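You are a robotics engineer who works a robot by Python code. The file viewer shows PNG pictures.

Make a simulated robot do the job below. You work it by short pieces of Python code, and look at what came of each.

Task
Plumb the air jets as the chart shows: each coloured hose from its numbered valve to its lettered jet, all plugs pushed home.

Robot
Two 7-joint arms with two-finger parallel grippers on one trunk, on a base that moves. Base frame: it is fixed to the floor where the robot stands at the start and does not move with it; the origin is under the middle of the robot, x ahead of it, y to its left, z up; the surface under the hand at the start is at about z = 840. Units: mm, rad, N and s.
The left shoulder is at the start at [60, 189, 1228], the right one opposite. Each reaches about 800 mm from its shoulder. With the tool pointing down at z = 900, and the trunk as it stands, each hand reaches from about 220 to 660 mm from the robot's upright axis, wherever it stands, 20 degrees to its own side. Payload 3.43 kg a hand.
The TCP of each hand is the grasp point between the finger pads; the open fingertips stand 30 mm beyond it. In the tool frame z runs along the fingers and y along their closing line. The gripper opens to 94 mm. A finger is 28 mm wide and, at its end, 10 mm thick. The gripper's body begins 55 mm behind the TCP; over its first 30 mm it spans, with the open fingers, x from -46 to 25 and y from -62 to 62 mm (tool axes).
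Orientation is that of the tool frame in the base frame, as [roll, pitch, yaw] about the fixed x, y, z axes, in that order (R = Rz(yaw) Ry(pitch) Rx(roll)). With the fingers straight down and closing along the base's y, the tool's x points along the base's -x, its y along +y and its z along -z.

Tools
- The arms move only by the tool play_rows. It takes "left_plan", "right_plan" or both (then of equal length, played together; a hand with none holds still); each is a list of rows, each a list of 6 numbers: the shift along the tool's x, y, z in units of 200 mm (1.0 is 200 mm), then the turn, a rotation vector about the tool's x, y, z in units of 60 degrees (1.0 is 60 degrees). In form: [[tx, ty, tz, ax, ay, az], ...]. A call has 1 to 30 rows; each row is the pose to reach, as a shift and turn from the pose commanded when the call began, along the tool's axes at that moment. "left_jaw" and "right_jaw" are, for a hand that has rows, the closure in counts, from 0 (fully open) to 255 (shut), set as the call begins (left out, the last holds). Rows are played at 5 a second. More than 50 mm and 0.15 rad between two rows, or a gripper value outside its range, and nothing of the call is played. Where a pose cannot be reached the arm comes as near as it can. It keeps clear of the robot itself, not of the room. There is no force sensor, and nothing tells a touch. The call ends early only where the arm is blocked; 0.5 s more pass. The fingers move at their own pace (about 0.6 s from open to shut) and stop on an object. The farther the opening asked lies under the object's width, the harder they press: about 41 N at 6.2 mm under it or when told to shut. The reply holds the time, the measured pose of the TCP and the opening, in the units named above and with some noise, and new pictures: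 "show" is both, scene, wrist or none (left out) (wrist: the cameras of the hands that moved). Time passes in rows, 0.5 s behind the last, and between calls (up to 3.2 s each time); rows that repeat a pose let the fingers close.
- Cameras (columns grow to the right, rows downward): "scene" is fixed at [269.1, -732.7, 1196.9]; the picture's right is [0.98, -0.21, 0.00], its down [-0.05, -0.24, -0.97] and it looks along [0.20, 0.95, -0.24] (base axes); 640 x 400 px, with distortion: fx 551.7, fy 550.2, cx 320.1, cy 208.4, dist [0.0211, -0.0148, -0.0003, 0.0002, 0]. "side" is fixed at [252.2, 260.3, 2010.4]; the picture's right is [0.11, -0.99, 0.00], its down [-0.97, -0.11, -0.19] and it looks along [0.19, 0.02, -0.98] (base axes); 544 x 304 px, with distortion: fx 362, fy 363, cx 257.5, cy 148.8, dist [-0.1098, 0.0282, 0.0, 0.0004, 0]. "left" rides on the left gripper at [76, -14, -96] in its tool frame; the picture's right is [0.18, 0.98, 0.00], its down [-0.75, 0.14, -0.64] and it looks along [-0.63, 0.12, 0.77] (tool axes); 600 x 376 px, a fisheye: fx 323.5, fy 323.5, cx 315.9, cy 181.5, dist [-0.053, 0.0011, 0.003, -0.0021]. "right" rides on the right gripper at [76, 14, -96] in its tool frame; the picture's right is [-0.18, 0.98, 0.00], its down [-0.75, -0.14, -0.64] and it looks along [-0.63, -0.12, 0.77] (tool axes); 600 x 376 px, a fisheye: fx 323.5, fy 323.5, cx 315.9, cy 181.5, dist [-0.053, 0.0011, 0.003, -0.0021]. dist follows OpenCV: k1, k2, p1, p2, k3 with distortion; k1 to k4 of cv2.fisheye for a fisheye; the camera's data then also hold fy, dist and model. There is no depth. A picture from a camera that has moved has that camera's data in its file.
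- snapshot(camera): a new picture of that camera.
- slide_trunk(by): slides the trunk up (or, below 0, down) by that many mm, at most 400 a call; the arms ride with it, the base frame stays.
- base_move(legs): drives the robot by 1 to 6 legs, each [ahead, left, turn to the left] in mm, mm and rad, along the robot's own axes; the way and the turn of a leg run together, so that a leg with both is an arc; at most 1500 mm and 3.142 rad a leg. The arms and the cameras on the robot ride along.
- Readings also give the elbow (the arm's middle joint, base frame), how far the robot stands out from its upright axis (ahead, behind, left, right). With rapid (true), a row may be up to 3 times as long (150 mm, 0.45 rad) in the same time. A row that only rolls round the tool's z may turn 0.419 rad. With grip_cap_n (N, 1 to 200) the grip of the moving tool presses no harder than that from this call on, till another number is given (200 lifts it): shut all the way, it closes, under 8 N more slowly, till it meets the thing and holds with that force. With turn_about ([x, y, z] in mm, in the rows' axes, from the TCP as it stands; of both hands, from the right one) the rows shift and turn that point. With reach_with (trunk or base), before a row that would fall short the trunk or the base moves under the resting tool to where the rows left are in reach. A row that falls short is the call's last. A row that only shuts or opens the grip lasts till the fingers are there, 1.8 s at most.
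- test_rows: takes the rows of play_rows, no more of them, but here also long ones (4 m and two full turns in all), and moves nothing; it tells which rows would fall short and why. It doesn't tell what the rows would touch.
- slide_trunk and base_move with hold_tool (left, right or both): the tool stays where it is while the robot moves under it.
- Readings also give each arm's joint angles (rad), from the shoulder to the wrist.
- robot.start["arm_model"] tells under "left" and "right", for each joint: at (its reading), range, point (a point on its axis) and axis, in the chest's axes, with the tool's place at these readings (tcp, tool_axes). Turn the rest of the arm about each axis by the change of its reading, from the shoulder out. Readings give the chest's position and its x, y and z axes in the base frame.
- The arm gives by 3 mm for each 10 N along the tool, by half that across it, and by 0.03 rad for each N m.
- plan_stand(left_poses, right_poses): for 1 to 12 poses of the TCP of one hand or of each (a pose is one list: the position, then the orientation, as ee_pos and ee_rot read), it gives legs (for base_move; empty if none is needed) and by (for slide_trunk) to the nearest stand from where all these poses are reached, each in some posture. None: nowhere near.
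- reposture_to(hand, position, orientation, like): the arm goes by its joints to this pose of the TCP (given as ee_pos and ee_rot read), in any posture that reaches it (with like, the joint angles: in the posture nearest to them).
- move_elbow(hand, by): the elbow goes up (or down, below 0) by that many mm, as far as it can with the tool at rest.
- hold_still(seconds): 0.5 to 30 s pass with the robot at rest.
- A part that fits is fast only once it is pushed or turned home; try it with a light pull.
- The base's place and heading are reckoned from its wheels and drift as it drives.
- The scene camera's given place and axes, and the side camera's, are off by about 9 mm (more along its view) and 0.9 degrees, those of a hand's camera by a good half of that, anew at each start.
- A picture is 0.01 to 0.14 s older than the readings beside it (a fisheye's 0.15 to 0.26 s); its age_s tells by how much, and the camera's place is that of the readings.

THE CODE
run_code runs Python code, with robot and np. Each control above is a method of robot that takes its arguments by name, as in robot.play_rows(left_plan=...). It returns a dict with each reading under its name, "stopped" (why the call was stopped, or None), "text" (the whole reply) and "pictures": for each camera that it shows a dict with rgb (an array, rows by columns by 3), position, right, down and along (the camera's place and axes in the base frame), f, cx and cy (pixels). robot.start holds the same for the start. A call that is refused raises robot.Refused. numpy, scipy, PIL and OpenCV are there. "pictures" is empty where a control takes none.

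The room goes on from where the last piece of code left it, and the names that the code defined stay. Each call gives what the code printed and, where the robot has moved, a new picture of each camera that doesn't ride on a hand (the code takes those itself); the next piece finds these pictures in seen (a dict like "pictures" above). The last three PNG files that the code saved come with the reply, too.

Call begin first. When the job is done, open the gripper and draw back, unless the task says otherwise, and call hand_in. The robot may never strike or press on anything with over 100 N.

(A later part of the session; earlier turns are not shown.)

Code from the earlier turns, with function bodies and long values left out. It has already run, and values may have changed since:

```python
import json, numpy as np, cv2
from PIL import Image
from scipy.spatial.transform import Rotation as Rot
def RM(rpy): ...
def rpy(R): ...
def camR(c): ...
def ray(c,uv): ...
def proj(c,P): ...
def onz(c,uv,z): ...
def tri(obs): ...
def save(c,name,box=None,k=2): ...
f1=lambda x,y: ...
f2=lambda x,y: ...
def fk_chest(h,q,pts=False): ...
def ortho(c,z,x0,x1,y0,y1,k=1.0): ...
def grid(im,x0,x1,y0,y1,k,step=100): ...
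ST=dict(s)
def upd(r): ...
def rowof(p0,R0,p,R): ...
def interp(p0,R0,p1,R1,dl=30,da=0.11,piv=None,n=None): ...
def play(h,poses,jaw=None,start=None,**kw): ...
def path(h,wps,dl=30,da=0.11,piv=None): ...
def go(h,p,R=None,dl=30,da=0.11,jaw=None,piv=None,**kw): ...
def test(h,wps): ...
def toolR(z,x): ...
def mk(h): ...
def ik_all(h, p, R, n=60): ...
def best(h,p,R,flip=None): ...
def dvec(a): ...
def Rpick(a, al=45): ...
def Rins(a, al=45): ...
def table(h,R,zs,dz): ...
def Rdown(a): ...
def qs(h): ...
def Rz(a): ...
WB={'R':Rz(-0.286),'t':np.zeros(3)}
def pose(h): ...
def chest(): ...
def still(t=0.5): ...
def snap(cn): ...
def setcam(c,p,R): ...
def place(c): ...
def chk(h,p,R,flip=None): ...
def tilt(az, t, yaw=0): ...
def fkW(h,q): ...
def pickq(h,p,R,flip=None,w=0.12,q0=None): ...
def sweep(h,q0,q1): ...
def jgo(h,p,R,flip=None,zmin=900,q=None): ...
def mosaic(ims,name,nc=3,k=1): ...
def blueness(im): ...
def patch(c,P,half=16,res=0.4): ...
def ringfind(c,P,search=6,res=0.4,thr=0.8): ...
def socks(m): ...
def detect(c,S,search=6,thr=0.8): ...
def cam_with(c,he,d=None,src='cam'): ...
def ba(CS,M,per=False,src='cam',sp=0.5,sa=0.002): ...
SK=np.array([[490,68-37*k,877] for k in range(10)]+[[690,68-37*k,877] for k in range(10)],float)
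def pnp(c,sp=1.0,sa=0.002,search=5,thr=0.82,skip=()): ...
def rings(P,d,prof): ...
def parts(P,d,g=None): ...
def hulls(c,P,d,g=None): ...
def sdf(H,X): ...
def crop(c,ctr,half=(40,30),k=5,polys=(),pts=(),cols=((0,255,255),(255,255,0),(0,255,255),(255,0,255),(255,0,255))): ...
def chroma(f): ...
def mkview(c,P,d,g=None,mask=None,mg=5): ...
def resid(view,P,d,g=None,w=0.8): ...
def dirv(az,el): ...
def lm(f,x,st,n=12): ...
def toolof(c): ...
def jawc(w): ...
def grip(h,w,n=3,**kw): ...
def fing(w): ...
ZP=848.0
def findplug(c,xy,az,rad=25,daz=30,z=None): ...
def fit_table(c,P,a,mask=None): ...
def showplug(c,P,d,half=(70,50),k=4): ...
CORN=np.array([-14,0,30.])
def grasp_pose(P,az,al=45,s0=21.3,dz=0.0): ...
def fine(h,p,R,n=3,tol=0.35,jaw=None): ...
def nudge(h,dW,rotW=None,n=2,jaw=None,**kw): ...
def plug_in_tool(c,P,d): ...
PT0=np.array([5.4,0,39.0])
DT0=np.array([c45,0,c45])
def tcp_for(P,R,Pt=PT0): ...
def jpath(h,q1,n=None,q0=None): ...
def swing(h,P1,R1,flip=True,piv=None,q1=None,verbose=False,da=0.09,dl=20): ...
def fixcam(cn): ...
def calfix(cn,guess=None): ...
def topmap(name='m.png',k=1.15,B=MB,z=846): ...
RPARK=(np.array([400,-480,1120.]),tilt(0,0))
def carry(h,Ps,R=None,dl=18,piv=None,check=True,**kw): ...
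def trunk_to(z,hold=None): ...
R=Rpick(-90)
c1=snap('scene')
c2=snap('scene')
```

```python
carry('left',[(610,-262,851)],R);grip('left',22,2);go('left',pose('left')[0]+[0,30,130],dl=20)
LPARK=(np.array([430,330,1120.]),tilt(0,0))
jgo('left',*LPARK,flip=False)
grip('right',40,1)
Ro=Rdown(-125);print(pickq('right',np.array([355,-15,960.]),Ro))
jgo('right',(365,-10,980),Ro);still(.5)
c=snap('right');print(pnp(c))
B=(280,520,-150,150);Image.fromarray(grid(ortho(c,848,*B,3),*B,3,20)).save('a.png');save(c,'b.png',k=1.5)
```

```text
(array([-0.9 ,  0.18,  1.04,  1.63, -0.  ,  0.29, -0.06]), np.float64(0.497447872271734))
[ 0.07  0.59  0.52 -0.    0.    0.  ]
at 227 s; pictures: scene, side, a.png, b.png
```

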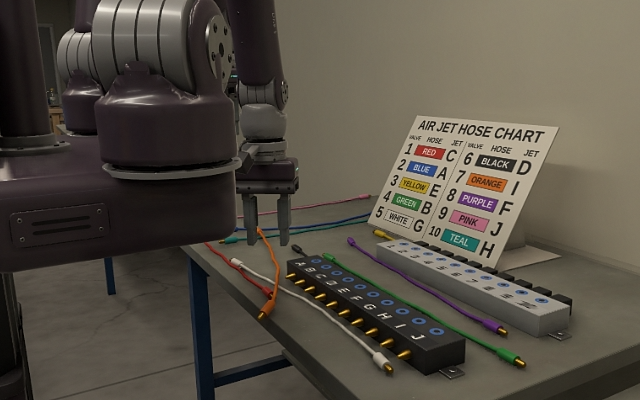

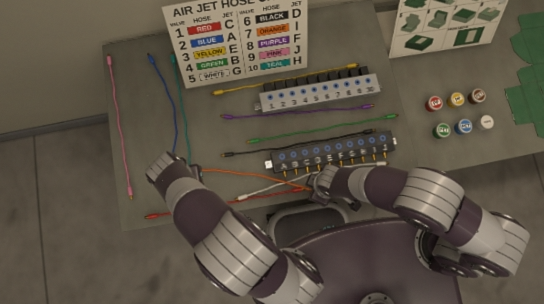

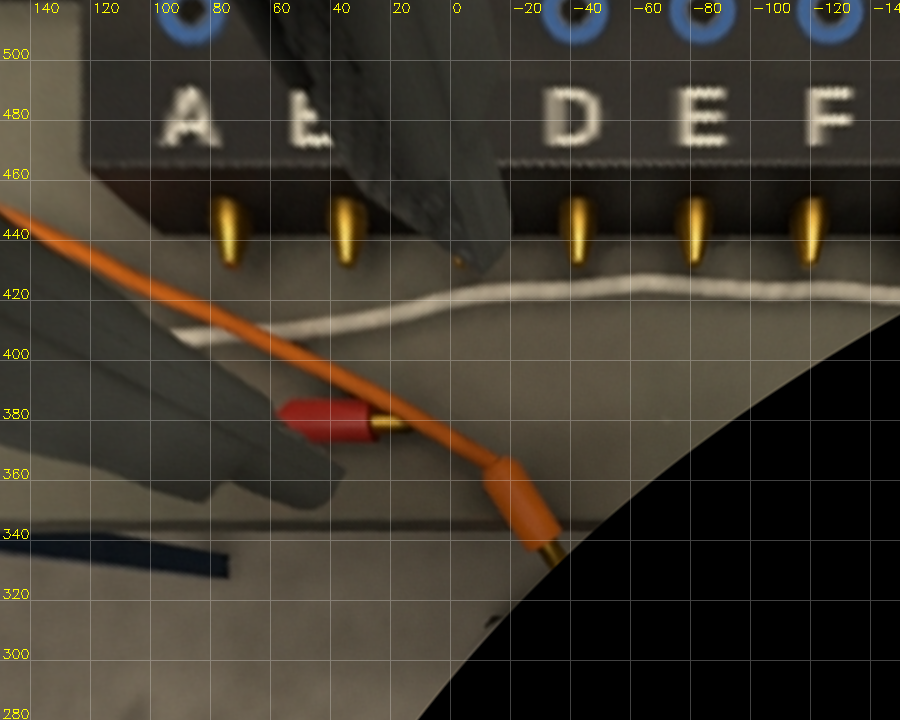

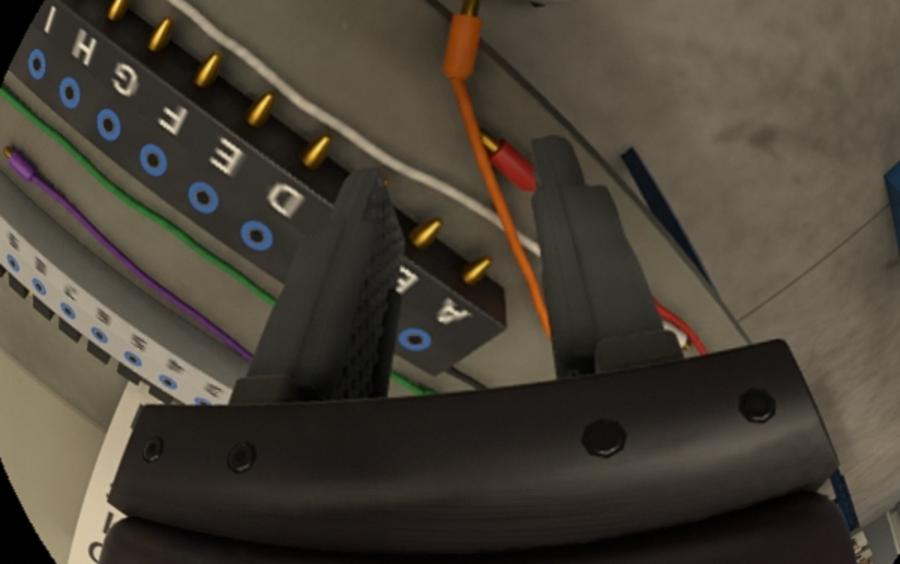

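```python
Ro=Rdown(-148);go('right',(353,-23,910),Ro,dl=20);still(.5)
c=snap('right');pnp(c);b=findplug(c,(339,-31),-148,12,20);P,az,e=fit_table(c,b[1],b[2]);print(b,P,az,e)
save(showplug(c,P,dvec(az),(90,70)),'a.png',k=1)
if np.linalg.norm(P[:2]-[339,-31])<8:
    Ro=Rdown(az);pg=P-14*dvec(az);pg[2]=873
    go('right',pg+[0,0,15],Ro,dl=15);print(fine('right',pg,Ro,2));grip('right',0,3);print(ST['right_opening'])
    if ST['right_opening']>8:
        play('right',path('right',[(pg+[0,0,25],Ro),((385,-70,900),Rdown(-100)),((400,-200,895),Rdown(-90)),((395,-300,885),Rdown(-90))],dl=14))
topmap()
```

```text
OFF 43.13000434444078 0.2459572070647662 time_s: 228.1
left_ee_pos: [317.6, 440.5, 1119.9]
left_ee_rot: [-3.141, -0.003, -2.848]
left_opening: 22.1
left_joint angles: [0.661, 0.234, 0.185, 2.051, -0.002, 0.672, -0.653]
left_elbow: [201.3, 276.6, 1516.5]
right_ee_pos: [349.8, 86.2, 951.9]
right_ee_rot: [3.14, 0.001, -2.046]
right_opening: 40.5
right_joint angles: [-0.88, 0.286, 0.878, 1.747, 0.007, 0.227, 0.063]
right_elbow: [312.0, -1.9, 1413.0]
right hand out of reach, approached as far as the arm can: row 2 (row 2: the arm would meet the robot's body; short by 8.0 mm and 0.052 rad)
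right joints allow a turn about the tool's z of: [
(np.float64(4.195428338042833), array([340., -31., 848.]), np.float64(-2.5132741228718345)) [340.38 -31.   848.  ] -145.9855692258362 1.341158973722277
OFF 64.59996562247395 0.21079996179895588 time_s: 229.0
left_ee_pos: [317.6, 440.5, 1119.9]
left_ee_rot: [-3.141, -0.003, -2.848]
left_opening: 22.1
left_joint angles: [0.661, 0.234, 0.185, 2.051, -0.002, 0.67, -0.653]
left_elbow: [201.3, 276.6, 1516.5]
right_ee_pos: [350.1, 86.2, 951.6]
right_ee_rot: [3.14, 0.001, -2.046]
right_opening: 40.5
right_joint angles: [-0.88, 0.29, 0.88, 1.745, 0.007, 0.227, 0.063]
right_elbow: [312.7, -1.6, 1411.8]
right hand out of reach, approached as far as the arm can: row 1 (row 1: the arm would meet the robot's body; short by 12.0 mm and 0.035 rad)
right joints allow a turn about the tool's z of: [0.
OFF 79.42638747719158 0.2107999617989559 time_s: 229.3
left_ee_pos: [317.6, 440.5, 1119.9]
left_ee_rot: [-3.141, -0.003, -2.848]
left_opening: 22.1
left_joint angles: [0.661, 0.234, 0.185, 2.051, -0.002, 0.67, -0.653]
left_elbow: [201.3, 276.6, 1516.5]
right_ee_pos: [350.1, 86.2, 951.6]
right_ee_rot: [3.14, 0.001, -2.046]
right_opening: 40.5
right_joint angles: [-0.88, 0.29, 0.88, 1.745, 0.007, 0.227, 0.063]
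right_elbow: [312.7, -1.6, 1411.8]
right hand out of reach, approached as far as the arm can: row 1 (row 1: the arm would meet the robot's body; short by 8.0 mm and 0.017 rad)
right joints allow a turn about the tool's z of: [0.0
OFF 79.42638747719158 0.2107999617989559 time_s: 229.6
left_ee_pos: [317.6, 440.5, 1119.9]
left_ee_rot: [-3.141, -0.003, -2.848]
left_opening: 22.1
left_joint angles: [0.661, 0.234, 0.185, 2.051, -0.002, 0.67, -0.653]
left_elbow: [201.3, 276.6, 1516.5]
right_ee_pos: [350.1, 86.2, 951.6]
right_ee_rot: [3.14, 0.001, -2.046]
right_opening: 40.5
right_joint angles: [-0.88, 0.29, 0.88, 1.745, 0.007, 0.227, 0.063]
right_elbow: [312.7, -1.6, 1411.8]
right hand out of reach, approached as far as the arm can: row 1 (row 1: the arm would meet the robot's body; short by 8.0 mm and 0.017 rad)
right joints allow a turn about the tool's z of: [0.0
[ 7.91  7.44 78.68]
0.0
at 231 s; pictures: scene, side, a.png, m.png
```

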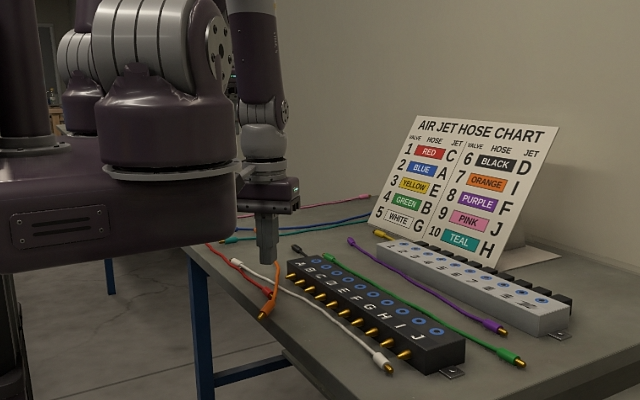

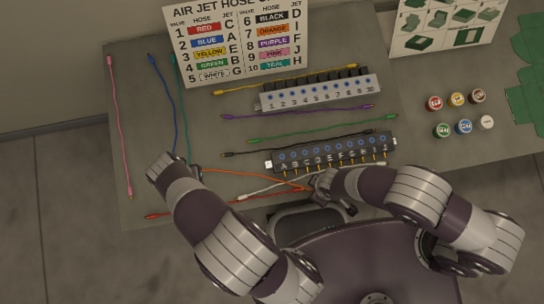

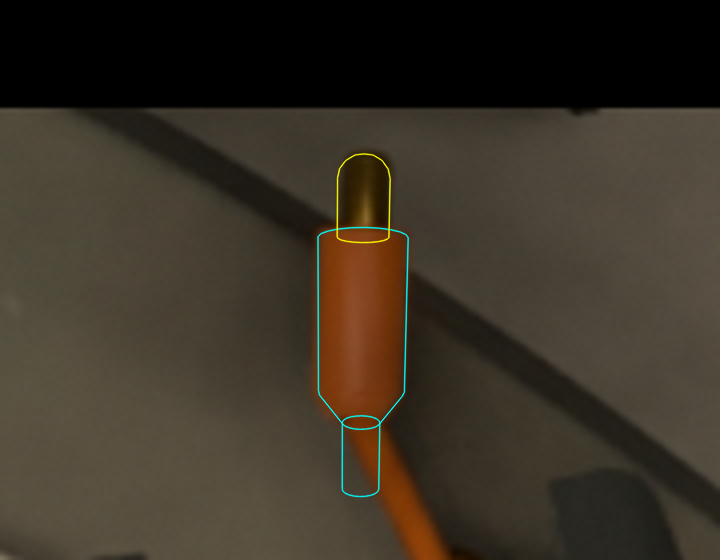

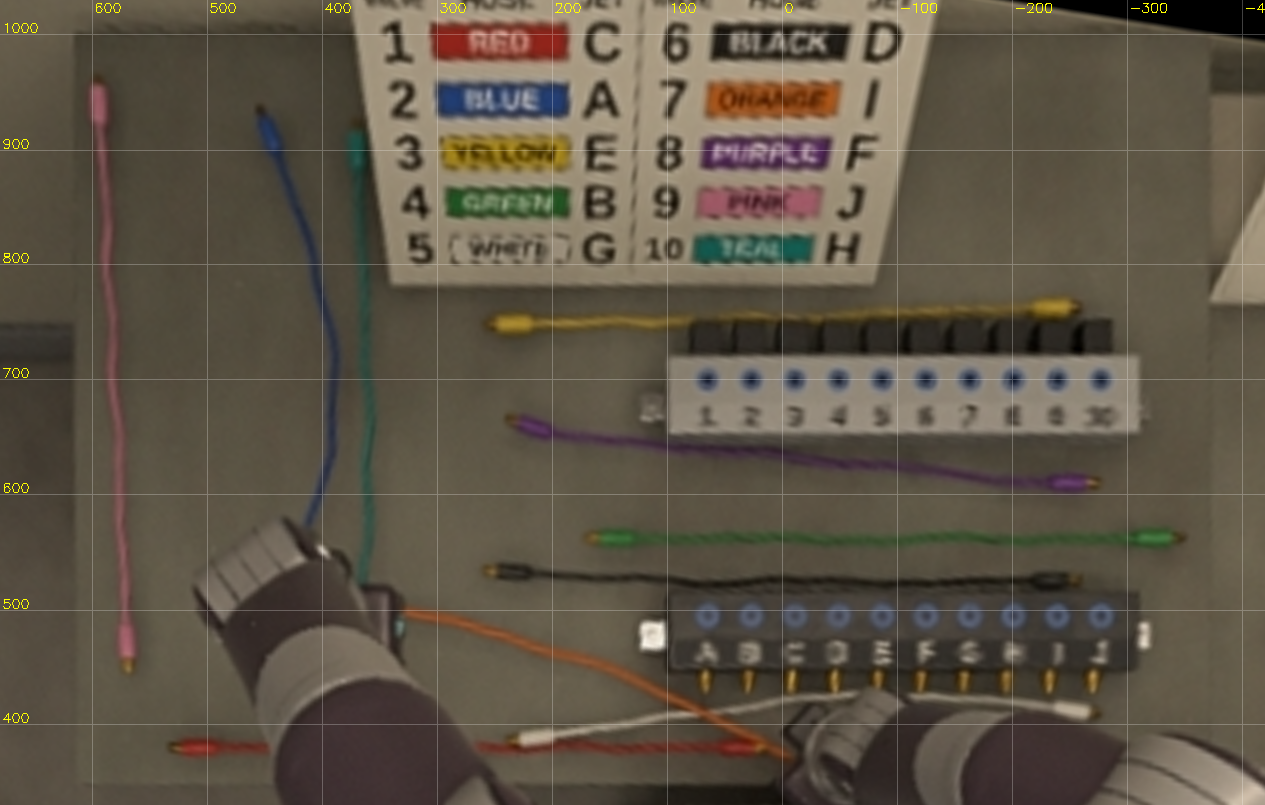

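```python
class Bad(Exception): pass
def why(r): return ' | '.join(l for l in r['text'].split('\n') if any(w in l for w in('short','reach','block','stop','bump')))[:500]
def play(h,poses,jaw=None,start=None,tolp=6,**kw):
    p0,R0=start if start is not None else pose(h); r=None
    for i in range(0,len(poses),30):
        ch=poses[i:i+30]
        a={h+'_plan':[[float(x) for x in rowof(p0,R0,p,R)] for p,R in ch]}
        if jaw is not None: a[h+'_jaw']=int(jaw)
        r=upd(robot.play_rows(**a,**kw));p0,R0=ch[-1]
        pm,Rm=pose(h); e=np.linalg.norm(pm-p0); ea=Rot.from_matrix(R0.T@Rm).magnitude()
        if r.get('stopped') or e>tolp or ea>0.06: raise Bad('off %.1f %.3f q=%s %s'%(e,ea,qs(h),why(r)))
    return r
def tgo(h,wps,dl=25,da=0.1,piv=None,**kw):
    wps=[(np.array(p,float),R) for p,R in wps];t=test(h,wps)['text']
    if 'every' not in t: raise Bad(t)
    return play(h,path(h,wps,dl,da,piv),**kw)
grip('right',40,1);trunk_to(1370,'right')
Ro=Rdown(az);pg=P-14*dvec(az);pg[2]=873
tgo('right',[(pg+[0,0,60],Ro),(pg+[0,0,15],Ro)],dl=15);print(fine('right',pg,Ro,2));grip('right',0,3);print(ST['right_opening'])
if ST['right_opening']>8:
    tgo('right',[(pg+[0,0,25],Ro),((385,-70,900),Rdown(-100)),((400,-200,895),Rdown(-90)),((395,-300,885),Rdown(-90))],dl=14)
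topmap()
```

```text
[-0.32  0.52  1.48]
12.6
at 245 s; pictures: scene, side, m.png
```

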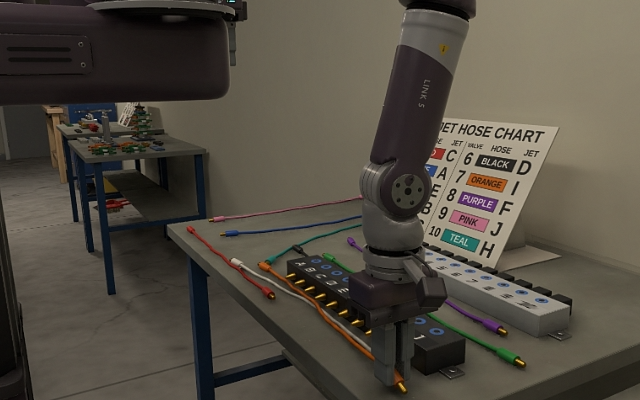

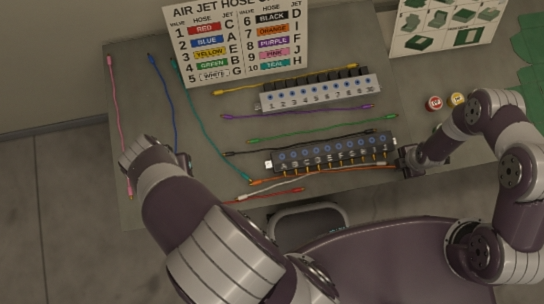

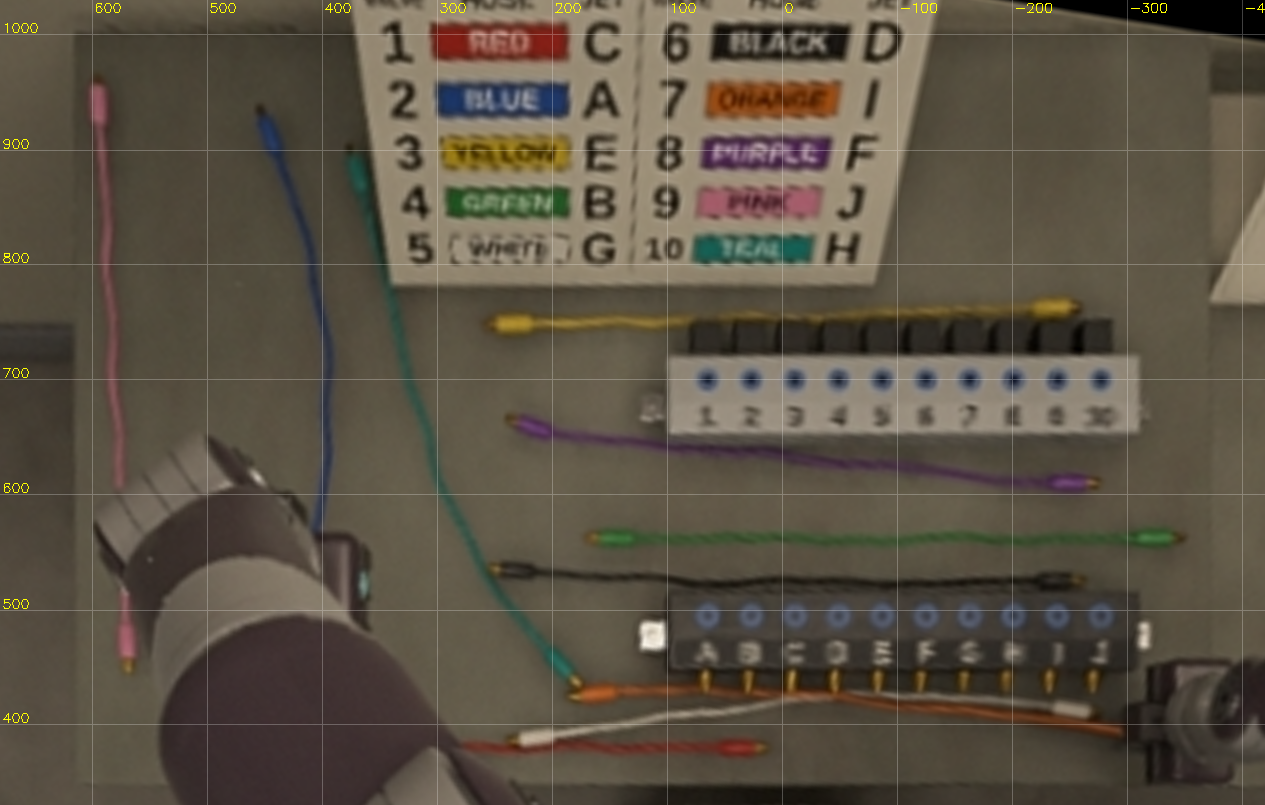

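```python
tgo('right',[((395,-340,880),Rdown(-90)),((395,-340,874),Rdown(-90))],dl=10);grip('right',30,2)
tgo('right',[((395,-340,980),Rdown(-90))]);trunk_to(1250,'right');jgo('right',*RPARK,flip=False)
grip('left',30,1)
for az_ in(-120,-135):
  for al in (45,40):
    pg,Rg=grasp_pose(np.array([437,183,ZP]),az_,al);print(az_,al,pickq('left',pg,Rg,False),pickq('left',pg,Rg,True))
jgo('left',(470,260,1030),tilt(-60,-15),flip=False);still(.5)
c=snap('left');print(pnp(c))
B=(340,640,60,400);Image.fromarray(grid(ortho(c,848,*B,2.5),*B,2.5,20)).save('a.png')
```

```text
-120 45 (array([ 0.53,  1.49, -0.16,  1.59,  0.44,  0.98,  0.13]), np.float64(-0.017904699466810503)) (array([ 0.53,  0.98,  1.07,  0.6 , -2.76, -1.22, -2.89]), np.float64(0.10378307521895147))
-120 40 (array([0.51, 1.33, 0.05, 1.58, 0.45, 0.86, 0.12]), np.float64(0.1046391664520745)) (array([ 0.51,  0.91,  1.04,  0.79, -2.75, -1.06, -2.91]), np.float64(0.09386316526082261))
-135 45 (array([0.43, 1.31, 0.27, 1.23, 0.28, 1.1 , 0.13]), np.float64(-0.1394398131449015)) (array([ 0.43,  1.23,  0.47,  1.08, -2.87, -1.14, -3.  ]), np.float64(-0.0031042209868377135))
-135 40 (array([0.42, 1.32, 0.12, 1.45, 0.29, 0.94, 0.11]), np.float64(0.021134737949563442)) (array([ 0.42,  1.12,  0.56,  1.13, -2.86, -1.01, -3.  ]), np.float64(-0.001460430352195008))
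None
at 256 s; pictures: scene, side, a.png
```

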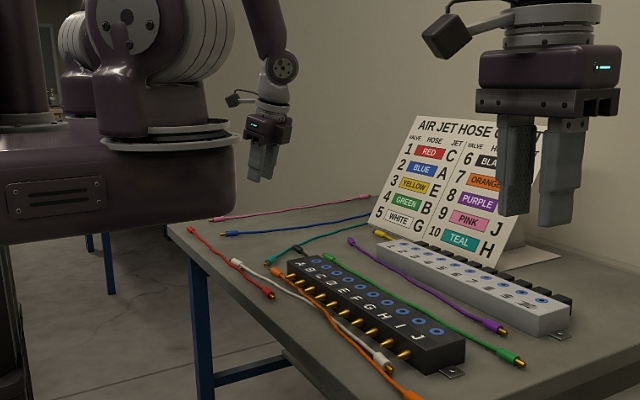

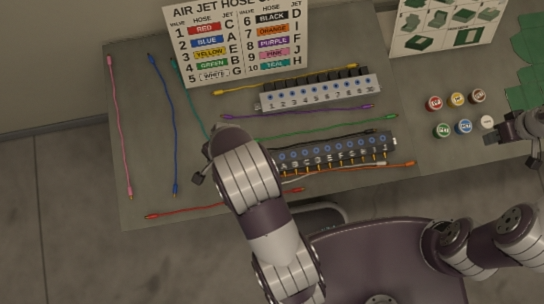

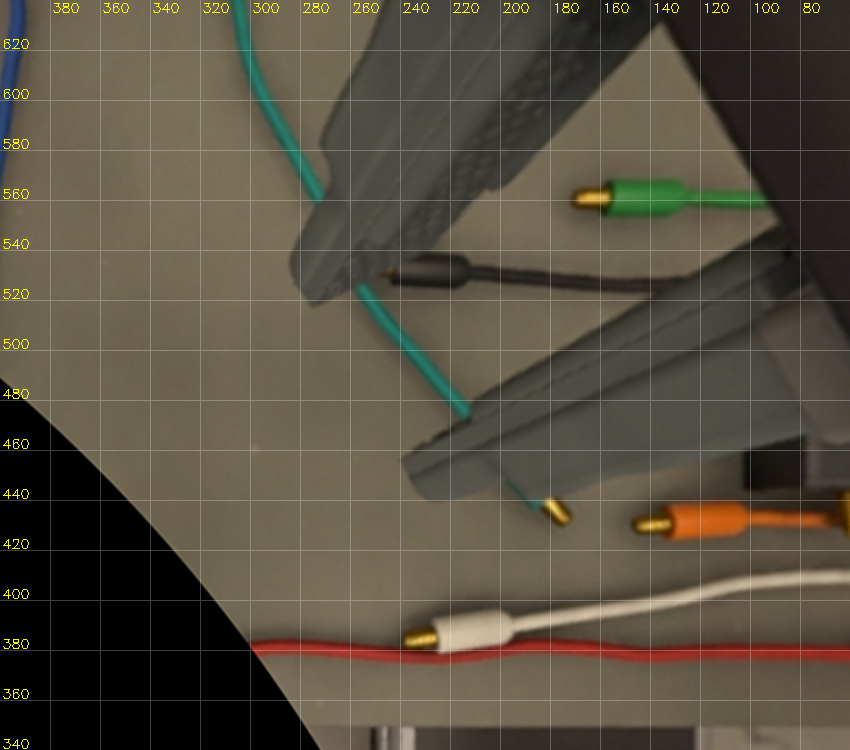

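```python
def basepose():
    x,y,a=ST['robot x, y, heading'];p=WB['R']@np.array([x,y,0])+WB['t'];return p[0],p[1],a+np.arctan2(WB['R'][1,0],WB['R'][0,0])
def chk_at(h,p,R,bx,by,ba=0,tz=1228,flip=None):
    Rc=Rz(ba);return best(h,Rc.T@(np.array(p)-[bx+3,by,tz]),Rc.T@R,flip)
def base_to(x,y,a=0,hold=None):
    assert x<=112 or abs(y)<70
    x0,y0,a0=basepose();d=Rz(-a0)@np.array([x-x0,y-y0,0]);kw={'hold_tool':hold} if hold else {}
    legs=[[float(d[0]),float(d[1]),0.]]
    if abs(a-a0)>0.02: legs.append([0.,0.,float(a-a0)])
    r=upd(robot.base_move(legs=legs,**kw));still(1.0);print('base',np.round(basepose(),3),why(r))
def reloc(cn,search=10):
    c=snap(cn);p0,R0=c['position'].copy(),camR(c).copy();d=pnp(c,4,0.006,search,0.8)
    if d is None or c['n']<4: print('reloc failed');return c
    a=d[5];dR=Rz(a);ctr=SK[list(c['obs'])].mean(0)
    m=Rot.from_rotvec(d[3:]).as_matrix()@(ctr-p0)+p0+d[:3]   # where the fit carries the seen sockets' middle
    dt=m-dR@ctr;dt[2]=0
    WB['R']=dR@WB['R'];WB['t']=dR@WB['t']+dt;print('reloc n',c['n'],'rms %.2f'%c['rms'],'shift',m-ctr,'yaw %.4f'%a)
    c['WB']=(WB['R'].copy(),WB['t'].copy());pnp(c);return c
print(basepose())
pg,Rg=grasp_pose(np.array([440,182,ZP]),-135,45)
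for tz in(1228,1300):
  print(tz,[(by,round(chk_at('left',pg,Rg,108,by,0,tz,False)[1],2)) for by in range(-60,460,60)])
print([(by,round(chk_at('left',tcp_for((490,-191,880),Rins(0)),Rins(0),108,by,0,1228,True)[1],2)) for by in range(-180,300,60)])
```

```text
(np.float64(105.61311718540125), np.float64(-56.75831611826328), np.float64(-0.0011380353895553696))
1228 [(-60, np.float64(-0.15)), (0, np.float64(-0.07)), (60, np.float64(0.02)), (120, np.float64(0.03)), (180, np.float64(0.05)), (240, np.float64(0.03)), (300, np.float64(0.01)), (360, np.float64(0.0)), (420, np.float64(-0.04))]
1300 [(-60, np.float64(-0.15)), (0, np.float64(-0.07)), (60, np.float64(0.02)), (120, np.float64(0.03)), (180, np.float64(0.05)), (240, np.float64(0.03)), (300, np.float64(0.01)), (360, np.float64(-0.04)), (420, np.float64(-0.08))]
[(-180, np.float64(0.7)), (-120, np.float64(0.81)), (-60, np.float64(0.93)), (0, np.float64(1.01)), (60, np.float64(0.86)), (120, np.float64(0.65)), (180, -9), (240, -9)]
at 256 s; pictures: none, as the robot has not moved
```

```python
def setal(al,s0=None):
    global AL,S0,PT0,DT0
    AL=al;a=np.radians(al);S0=s0 if s0 else 28*np.cos(a)+1.5
    DT0=np.array([np.cos(a),0,np.sin(a)]);up=np.array([np.sin(a),0,-np.cos(a)])
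    PT0=CORN+S0*DT0+6.6*up
setal(45);print(PT0);setal(40);print(PT0,S0)
jgo('left',(470,160,1050),tilt(0,0),flip=False)
base_to(106,100)
jgo('left',(470,100,1050),tilt(0,0),flip=False);still(.5)
c=reloc('left')
def pre(h,P0,az0,flip=False,up=70,w=28,rad=14,daz=20):
    grip(h,w,1);P0=np.r_[P0[:2],ZP];pg,Rg=grasp_pose(P0,az0,AL,S0)
    jgo(h,pg+[0,0,up],Rg,flip,zmin=885);still(.5)
    c=snap(h);b=findplug(c,P0,az0,rad,daz);P,az,e=fit_table(c,b[1],b[2]);print('found',round(b[0],1),P,az,e,qs(h))
    mosaic([c,showplug(c,P,dvec(az),(70,47))],'a.png',2,1.2);return P,az
P,az=pre('left',np.array([440,182.]),-135)
```

```text
[ 5.73  0.   40.39]
[ 7.82  0.   39.7 ] 22.949244407331385
base [113.62  98.16  -0.01] 
reloc n 18 rms 0.05 shift [1.09 1.23 0.47] yaw 0.0024
found 6.2 [443.05 183.93 848.  ] -137.65253700139579 0.7740813618759469 [0.03 1.04 0.2  1.71 0.64 0.84 0.17]
at 266 s; pictures: scene, side, a.png
```

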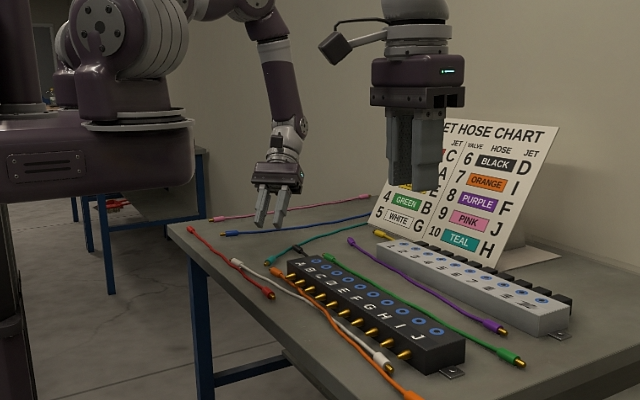

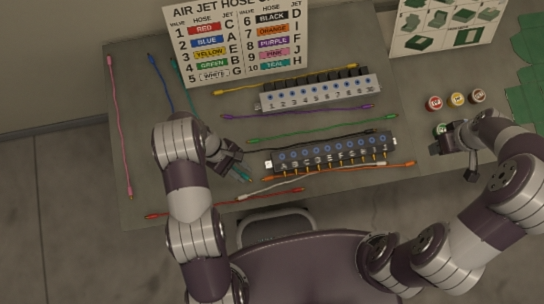

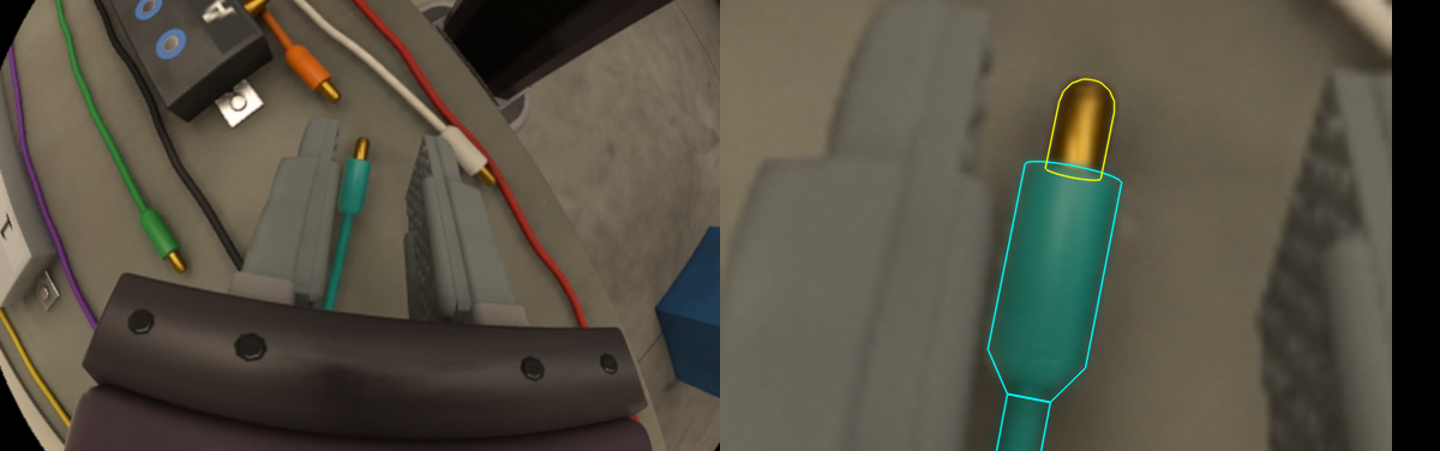

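```python
def relmove(h,pt,Rt,p1,R1,n=2,dl=6,**kw):
    # move so that a tool now at (pt,Rt) comes to (p1,R1)
    ps=interp(pt,Rt,np.array(p1,float),R1,dl,0.05);ps+=[ps[-1]]*max(0,n-len(ps))
    p0,R0=pose(h);T=lambda p,R:(p0+R0@Rt.T@(p-pt),R0@Rt.T@R)
    return play(h,[T(*x) for x in ps],**kw)
def take(h,P,az,press=0.6,lift=25):
    pg,Rg=grasp_pose(P,az,AL,S0);tgo(h,[(pg+[0,0,14],Rg)],dl=18);still(.5);ims=[]
    for dz in(4,-press):
        c=snap(h);P,az,e=fit_table(c,P,np.radians(az));pt,Rt=toolof(c);pg,Rg=grasp_pose(P,az,AL,S0)
        print('  at',P,round(az,1),round(e,2),'tool err',pt-pg);relmove(h,pt,Rt,pg+[0,0,dz],Rg)
    c=snap(h);pt,Rt=toolof(c);P,az,e=fit_table(c,P,np.radians(az));ims.append(showplug(c,P,dvec(az),(70,55)))
    Pt,dt=plug_in_tool(c,P,dvec(az));print('  before closing: err',pt-grasp_pose(P,az,AL,S0)[0],'plug in tool',Pt,dt)
    grip(h,0,3);go(h,pose(h)[0]+[0,0,lift],dl=8);print('  opening',ST[h+'_opening'])
    c=snap(h);p,R=toolof(c);ims.append(showplug(c,p+R@PT0,R@DT0,(70,55)));mosaic(ims,'a.png',2)
    if not 9<ST[h+'_opening']<15: raise Bad('grip')
take('left',P,az)
```

```text
at [442.28 183.96 848.  ] -137.7 0.91 tool err [ 2.22  0.61 14.75]
  at [442.07 184.3  848.  ] -137.6 1.02 tool err [-0.2  -0.75  4.13]
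  before closing: err [-1.48 -0.33 -1.58] plug in tool [ 7.76 -1.09 37.53] [ 0.76 -0.01  0.65]
  opening 12.3
at 272 s; pictures: scene, side, a.png
```

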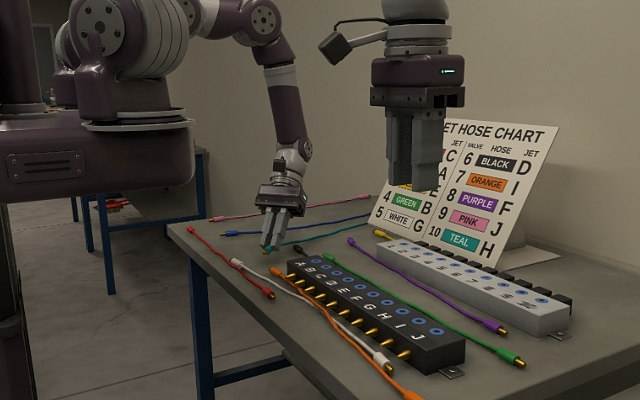

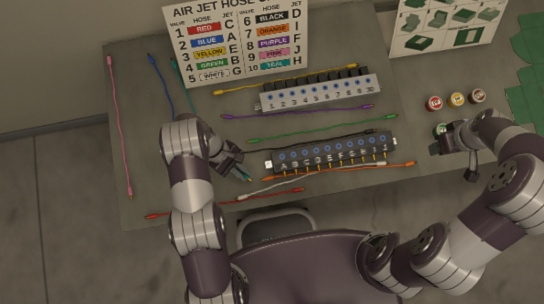

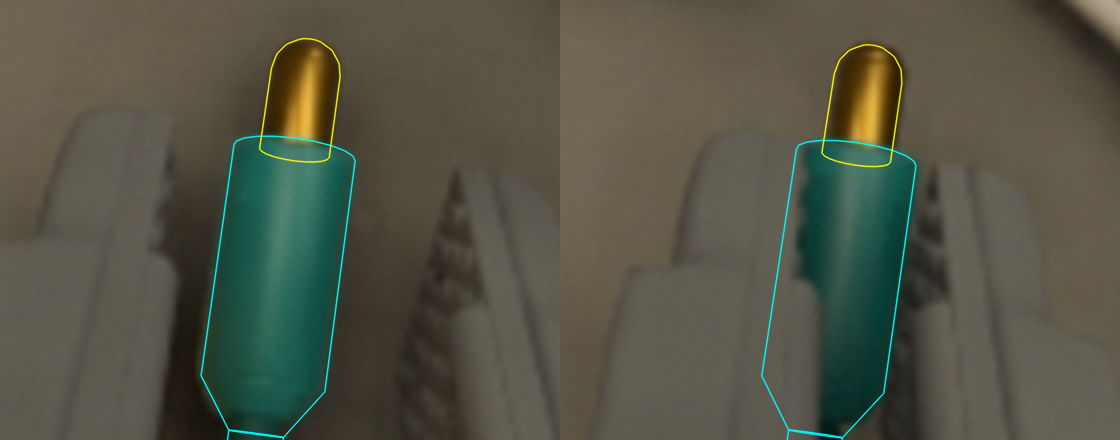

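```python
def keys(h,KS,dl=18,da=0.08,**kw):
    wp=[(np.array(P,float)-R@PT0,R) for P,R in KS];return tgo(h,wp,dl,da,PT0,**kw)
def look(name='b.png',box=(160,0,560,400),k=2): save(snap('scene'),name,box,k)
keys('left',[((470,225,950),Rpick(-137,40)),((520,280,1060),Rdown(-165))]);print(qs('left'))
trunk_to(1390,'left');print(qs('left'))
keys('left',[((560,300,1160),Rdown(180)),((580,300,1240),tilt(0,25))]);print(qs('left'));still(1)
look()
```

```text
Traceback (most recent call last):
  File "code38", line 5, in <module>
    keys('left',[((470,225,950),Rpick(-137,40)),((520,280,1060),Rdown(-165))]);print(qs('left'))
    ~~~~^^^^^^^^^^^^^^^^^^^^^^^^^^^^^^^^^^^^^^^^^^^^^^^^^^^^^^^^^^^^^^^^^^^^^^
  File "code38", line 3, in keys
    wp=[(np.array(P,float)-R@PT0,R) for P,R in KS];return tgo(h,wp,dl,da,PT0,**kw)
                                                          ~~~^^^^^^^^^^^^^^^^^^^^^
  File "code33", line 16, in tgo
    if 'every' not in t: raise Bad(t)
                         ^^^^^^^^^^^^
Bad: left hand would fall short: row 1 (row 1: joint 6 at its end (1 is at the shoulder); short by 6.0 mm and 0.0 rad; another posture of the arm reaches the last pose; with reach_with the robot looks for a place from which the rows are in reach)
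at 272 s; pictures: scene, side
```

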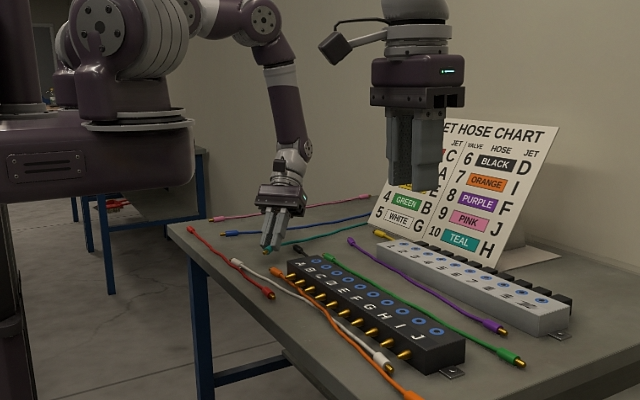

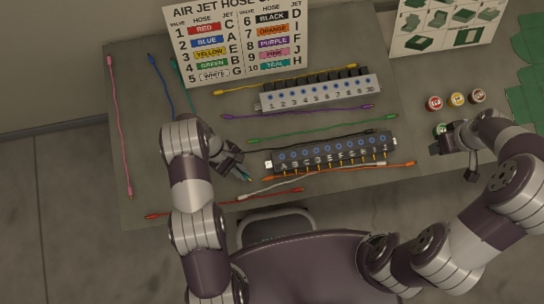

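```python
keys('left',[((465,215,950),Rpick(-140,20)),((520,280,1060),Rdown(-165))]);print(qs('left'))
trunk_to(1390,'left');print(qs('left'))
keys('left',[((560,300,1160),Rdown(180)),((580,300,1240),tilt(0,25))]);print(qs('left'));still(1)
look()
```

```text
[-0.01  0.45  0.12  2.02 -0.    0.54  0.28]
[-0.01  0.77  0.21  1.94 -0.01  0.21  0.29]
[ 0.04  0.27  0.13  2.17  0.14  0.13 -0.17]
at 283 s; pictures: scene, side, b.png
```

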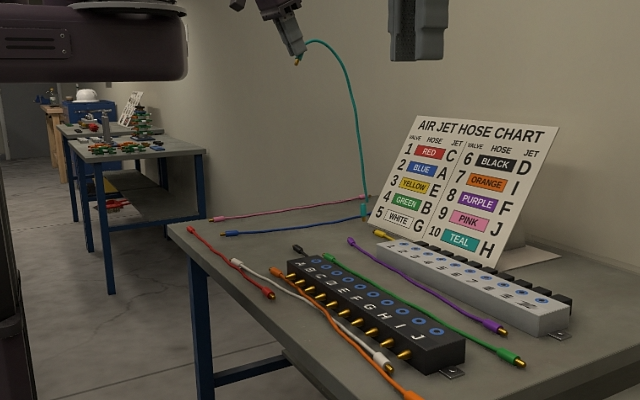

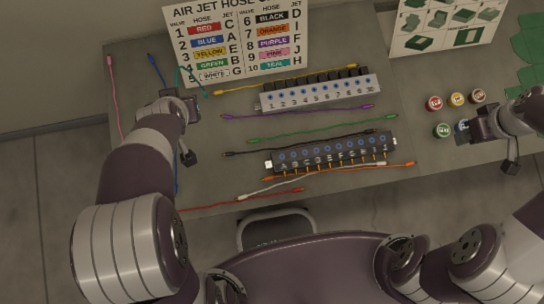

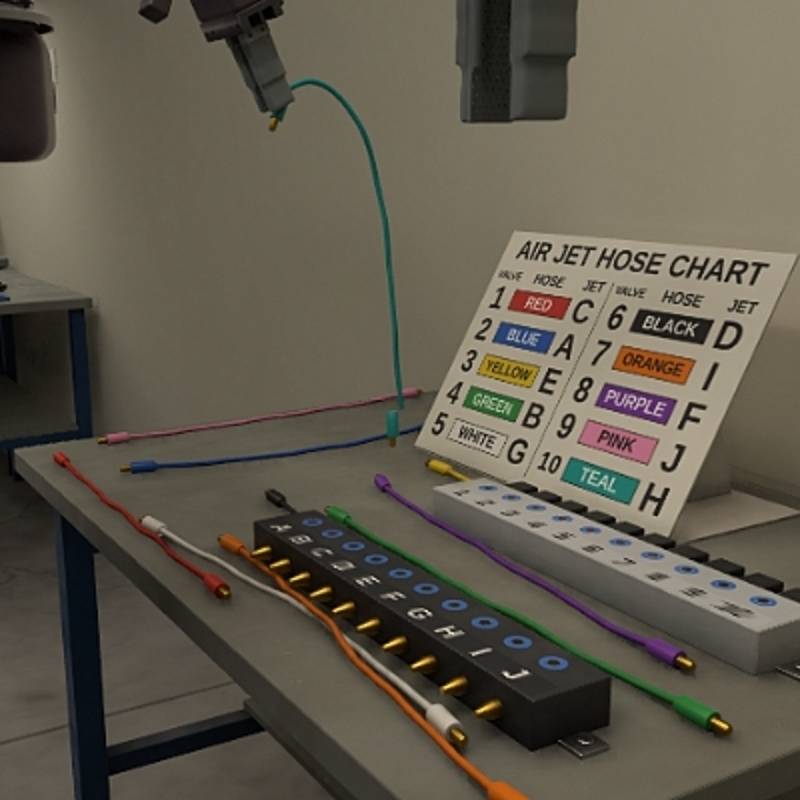

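```python
c1=snap('scene');still(2);c2=snap('scene');cl=snap('left');cs_=snap('side')
mosaic([crop(c1,(358,205),(30,30),8),crop(c2,(358,205),(30,30),8),crop(cs_,(190,80),(30,30),8)],'a.png',3);save(cl,'b.png',k=1.5)
```

```text
at 288 s; pictures: scene, side, a.png, b.png
```

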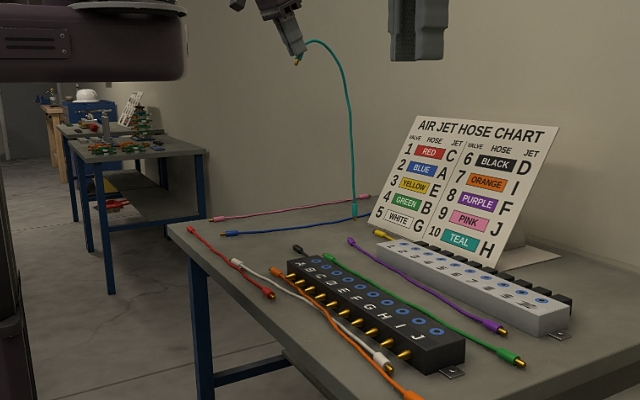

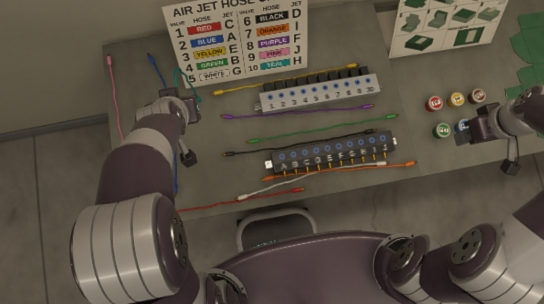

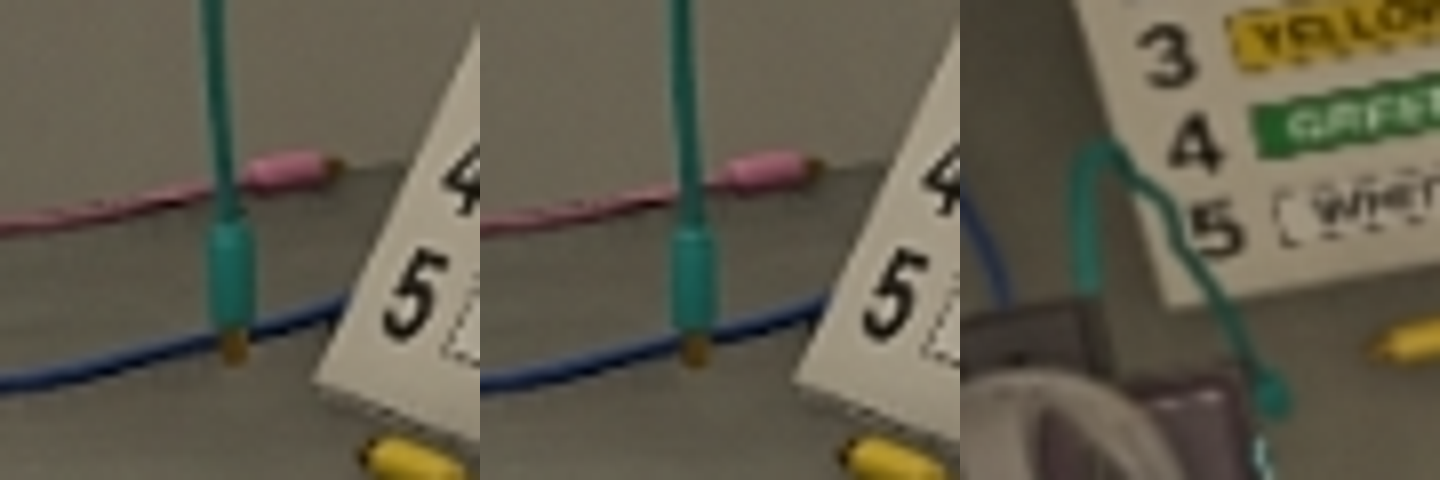

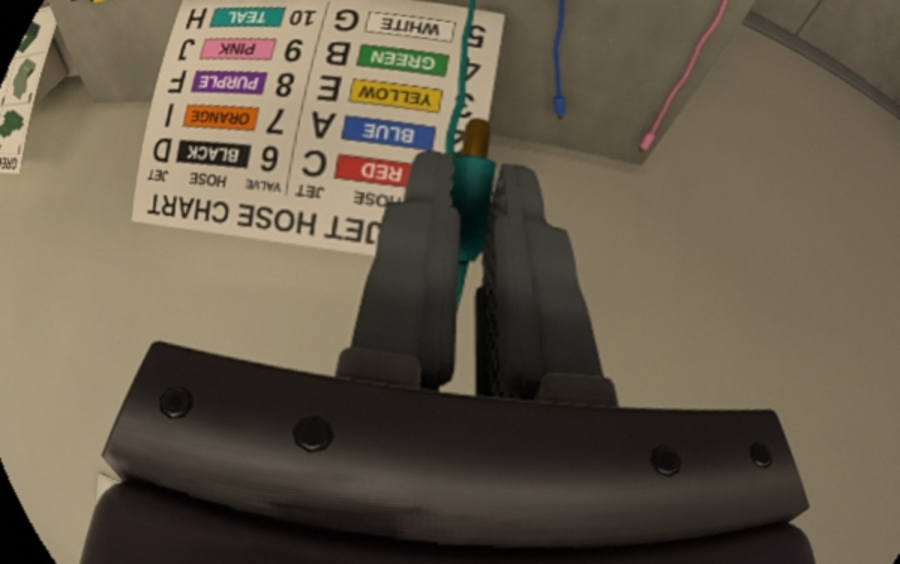

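```python
RI0=Rins(0,40)
keys('left',[((520,290,1250),RI0),((495,275,1250),RI0)]);print(qs('left'));still(2);c1=snap('scene');s1=snap('side')
keys('left',[((495,270,1205),RI0),((550,180,1175),RI0),((600,60,1110),RI0)],dl=14);print(qs('left'));c2=snap('scene')
trunk_to(1250,'left')
keys('left',[((600,-90,1000),RI0),((540,-170,950),RI0),((490,-191,930),RI0)],dl=14);print(qs('left'));still(1)
topmap();mosaic([crop(c,(360,190),(130,150),2) for c in(c1,c2,snap('scene'))],'b.png',3)
```

```text
Traceback (most recent call last):
  File "code41", line 3, in <module>
    keys('left',[((520,290,1250),RI0),((495,275,1250),RI0)]);print(qs('left'));still(2);c1=snap('scene');s1=snap('side')
    ~~~~^^^^^^^^^^^^^^^^^^^^^^^^^^^^^^^^^^^^^^^^^^^^^^^^^^^^
  File "code38", line 3, in keys
    wp=[(np.array(P,float)-R@PT0,R) for P,R in KS];return tgo(h,wp,dl,da,PT0,**kw)
                                                          ~~~^^^^^^^^^^^^^^^^^^^^^
  File "code33", line 16, in tgo
    if 'every' not in t: raise Bad(t)
                         ^^^^^^^^^^^^
Bad: left hand would fall short: row 1, 2 (row 1: joint 2 at its end (1 is at the shoulder); short by 49.0 mm and 0.279 rad; another posture of the arm reaches the last pose; with reach_with the robot looks for a place from which the rows are in reach)
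at 288 s; pictures: scene, side
```

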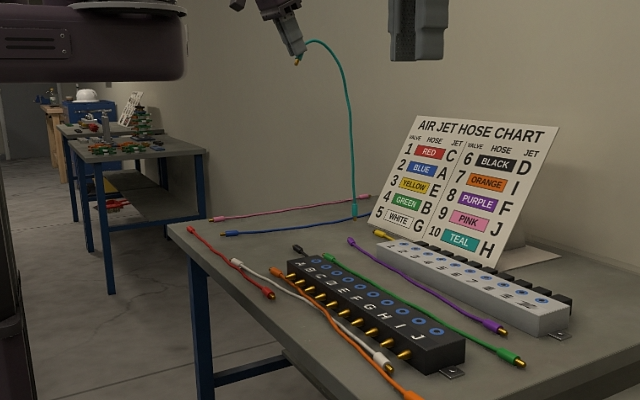

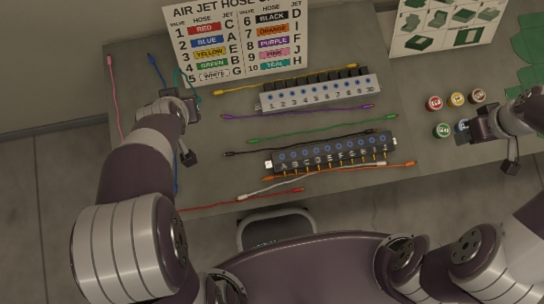

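```python
R60=Rins(55,40)
keys('left',[((610,300,1250),RI0),((580,240,1250),Rins(25,40)),((545,175,1250),R60)]);print(qs('left'));still(3);c1=snap('scene');s1=snap('side')
mosaic([crop(c1,(340,150),(130,150),2),crop(s1,(220,100),(80,75),4)],'b.png',2)
```

```text
Traceback (most recent call last):
  File "code42", line 3, in <module>
    keys('left',[((610,300,1250),RI0),((580,240,1250),Rins(25,40)),((545,175,1250),R60)]);print(qs('left'));still(3);c1=snap('scene');s1=snap('side')
    ~~~~^^^^^^^^^^^^^^^^^^^^^^^^^^^^^^^^^^^^^^^^^^^^^^^^^^^^^^^^^^^^^^^^^^^^^^^^^^^^^^^^^
  File "code38", line 3, in keys
    wp=[(np.array(P,float)-R@PT0,R) for P,R in KS];return tgo(h,wp,dl,da,PT0,**kw)
                                                          ~~~^^^^^^^^^^^^^^^^^^^^^
  File "code33", line 16, in tgo
    if 'every' not in t: raise Bad(t)
                         ^^^^^^^^^^^^
Bad: left hand would fall short: row 1, 2, 3 (row 1: joint 2 at its end (1 is at the shoulder); short by 8.0 mm and 0.227 rad; another posture of the arm reaches the last pose; with reach_with the robot looks for a place from which the rows are in reach)
at 288 s; pictures: scene, side
```

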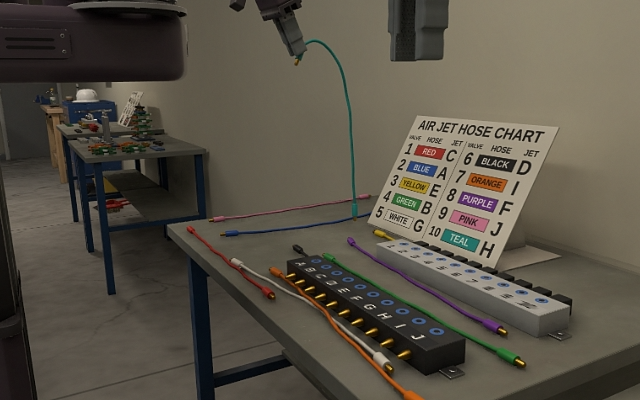

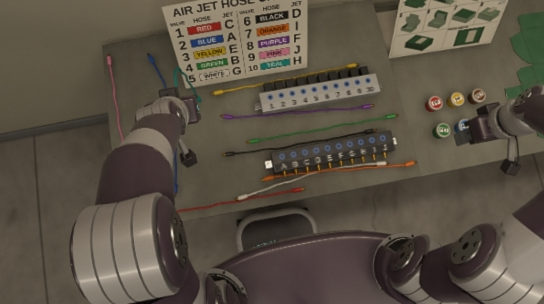

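```python
p1=tcp_for((610,300,1250),RI0,PT0);q1,m=pickq('left',p1,RI0,True);print(qs('left'),q1,m)
for p,R in jpath('left',q1,5): print(p+R@PT0,R[:,2],R@DT0)
jgo('left',p1,RI0,q=q1);print(qs('left'))
keys('left',[((580,240,1250),Rins(25,40)),((545,175,1250),R60)]);print(qs('left'));still(3);c1=snap('scene');s1=snap('side')
mosaic([crop(c1,(340,150),(130,150),2),crop(s1,(220,100),(80,75),4)],'b.png',2)
```

```text
[ 0.04  0.27  0.13  2.17  0.14  0.14 -0.17] [ 0.05  0.11  0.5   2.2  -0.08 -0.54  0.03] 0.3652719338498618
[ 577.9   298.16 1242.71] [ 0.42 -0.   -0.91] [-0.42  0.   -0.91]
[ 589.27  305.28 1240.38] [ 0.52  0.03 -0.86] [-0.32  0.02 -0.95]
[ 598.71  307.98 1240.94] [ 0.61  0.03 -0.79] [-0.22  0.03 -0.98]
[ 605.73  306.25 1244.09] [ 0.69  0.03 -0.72] [-0.11  0.02 -0.99]
[ 609.85  300.32 1249.59] [ 0.77  0.   -0.64] [-0.  0. -1.]
[ 0.04  0.2   0.34  2.3  -0.06 -0.57  0.02]
[-0.77  0.56  0.06  1.98  2.1  -1.05 -0.62]
at 297 s; pictures: scene, side, b.png
```

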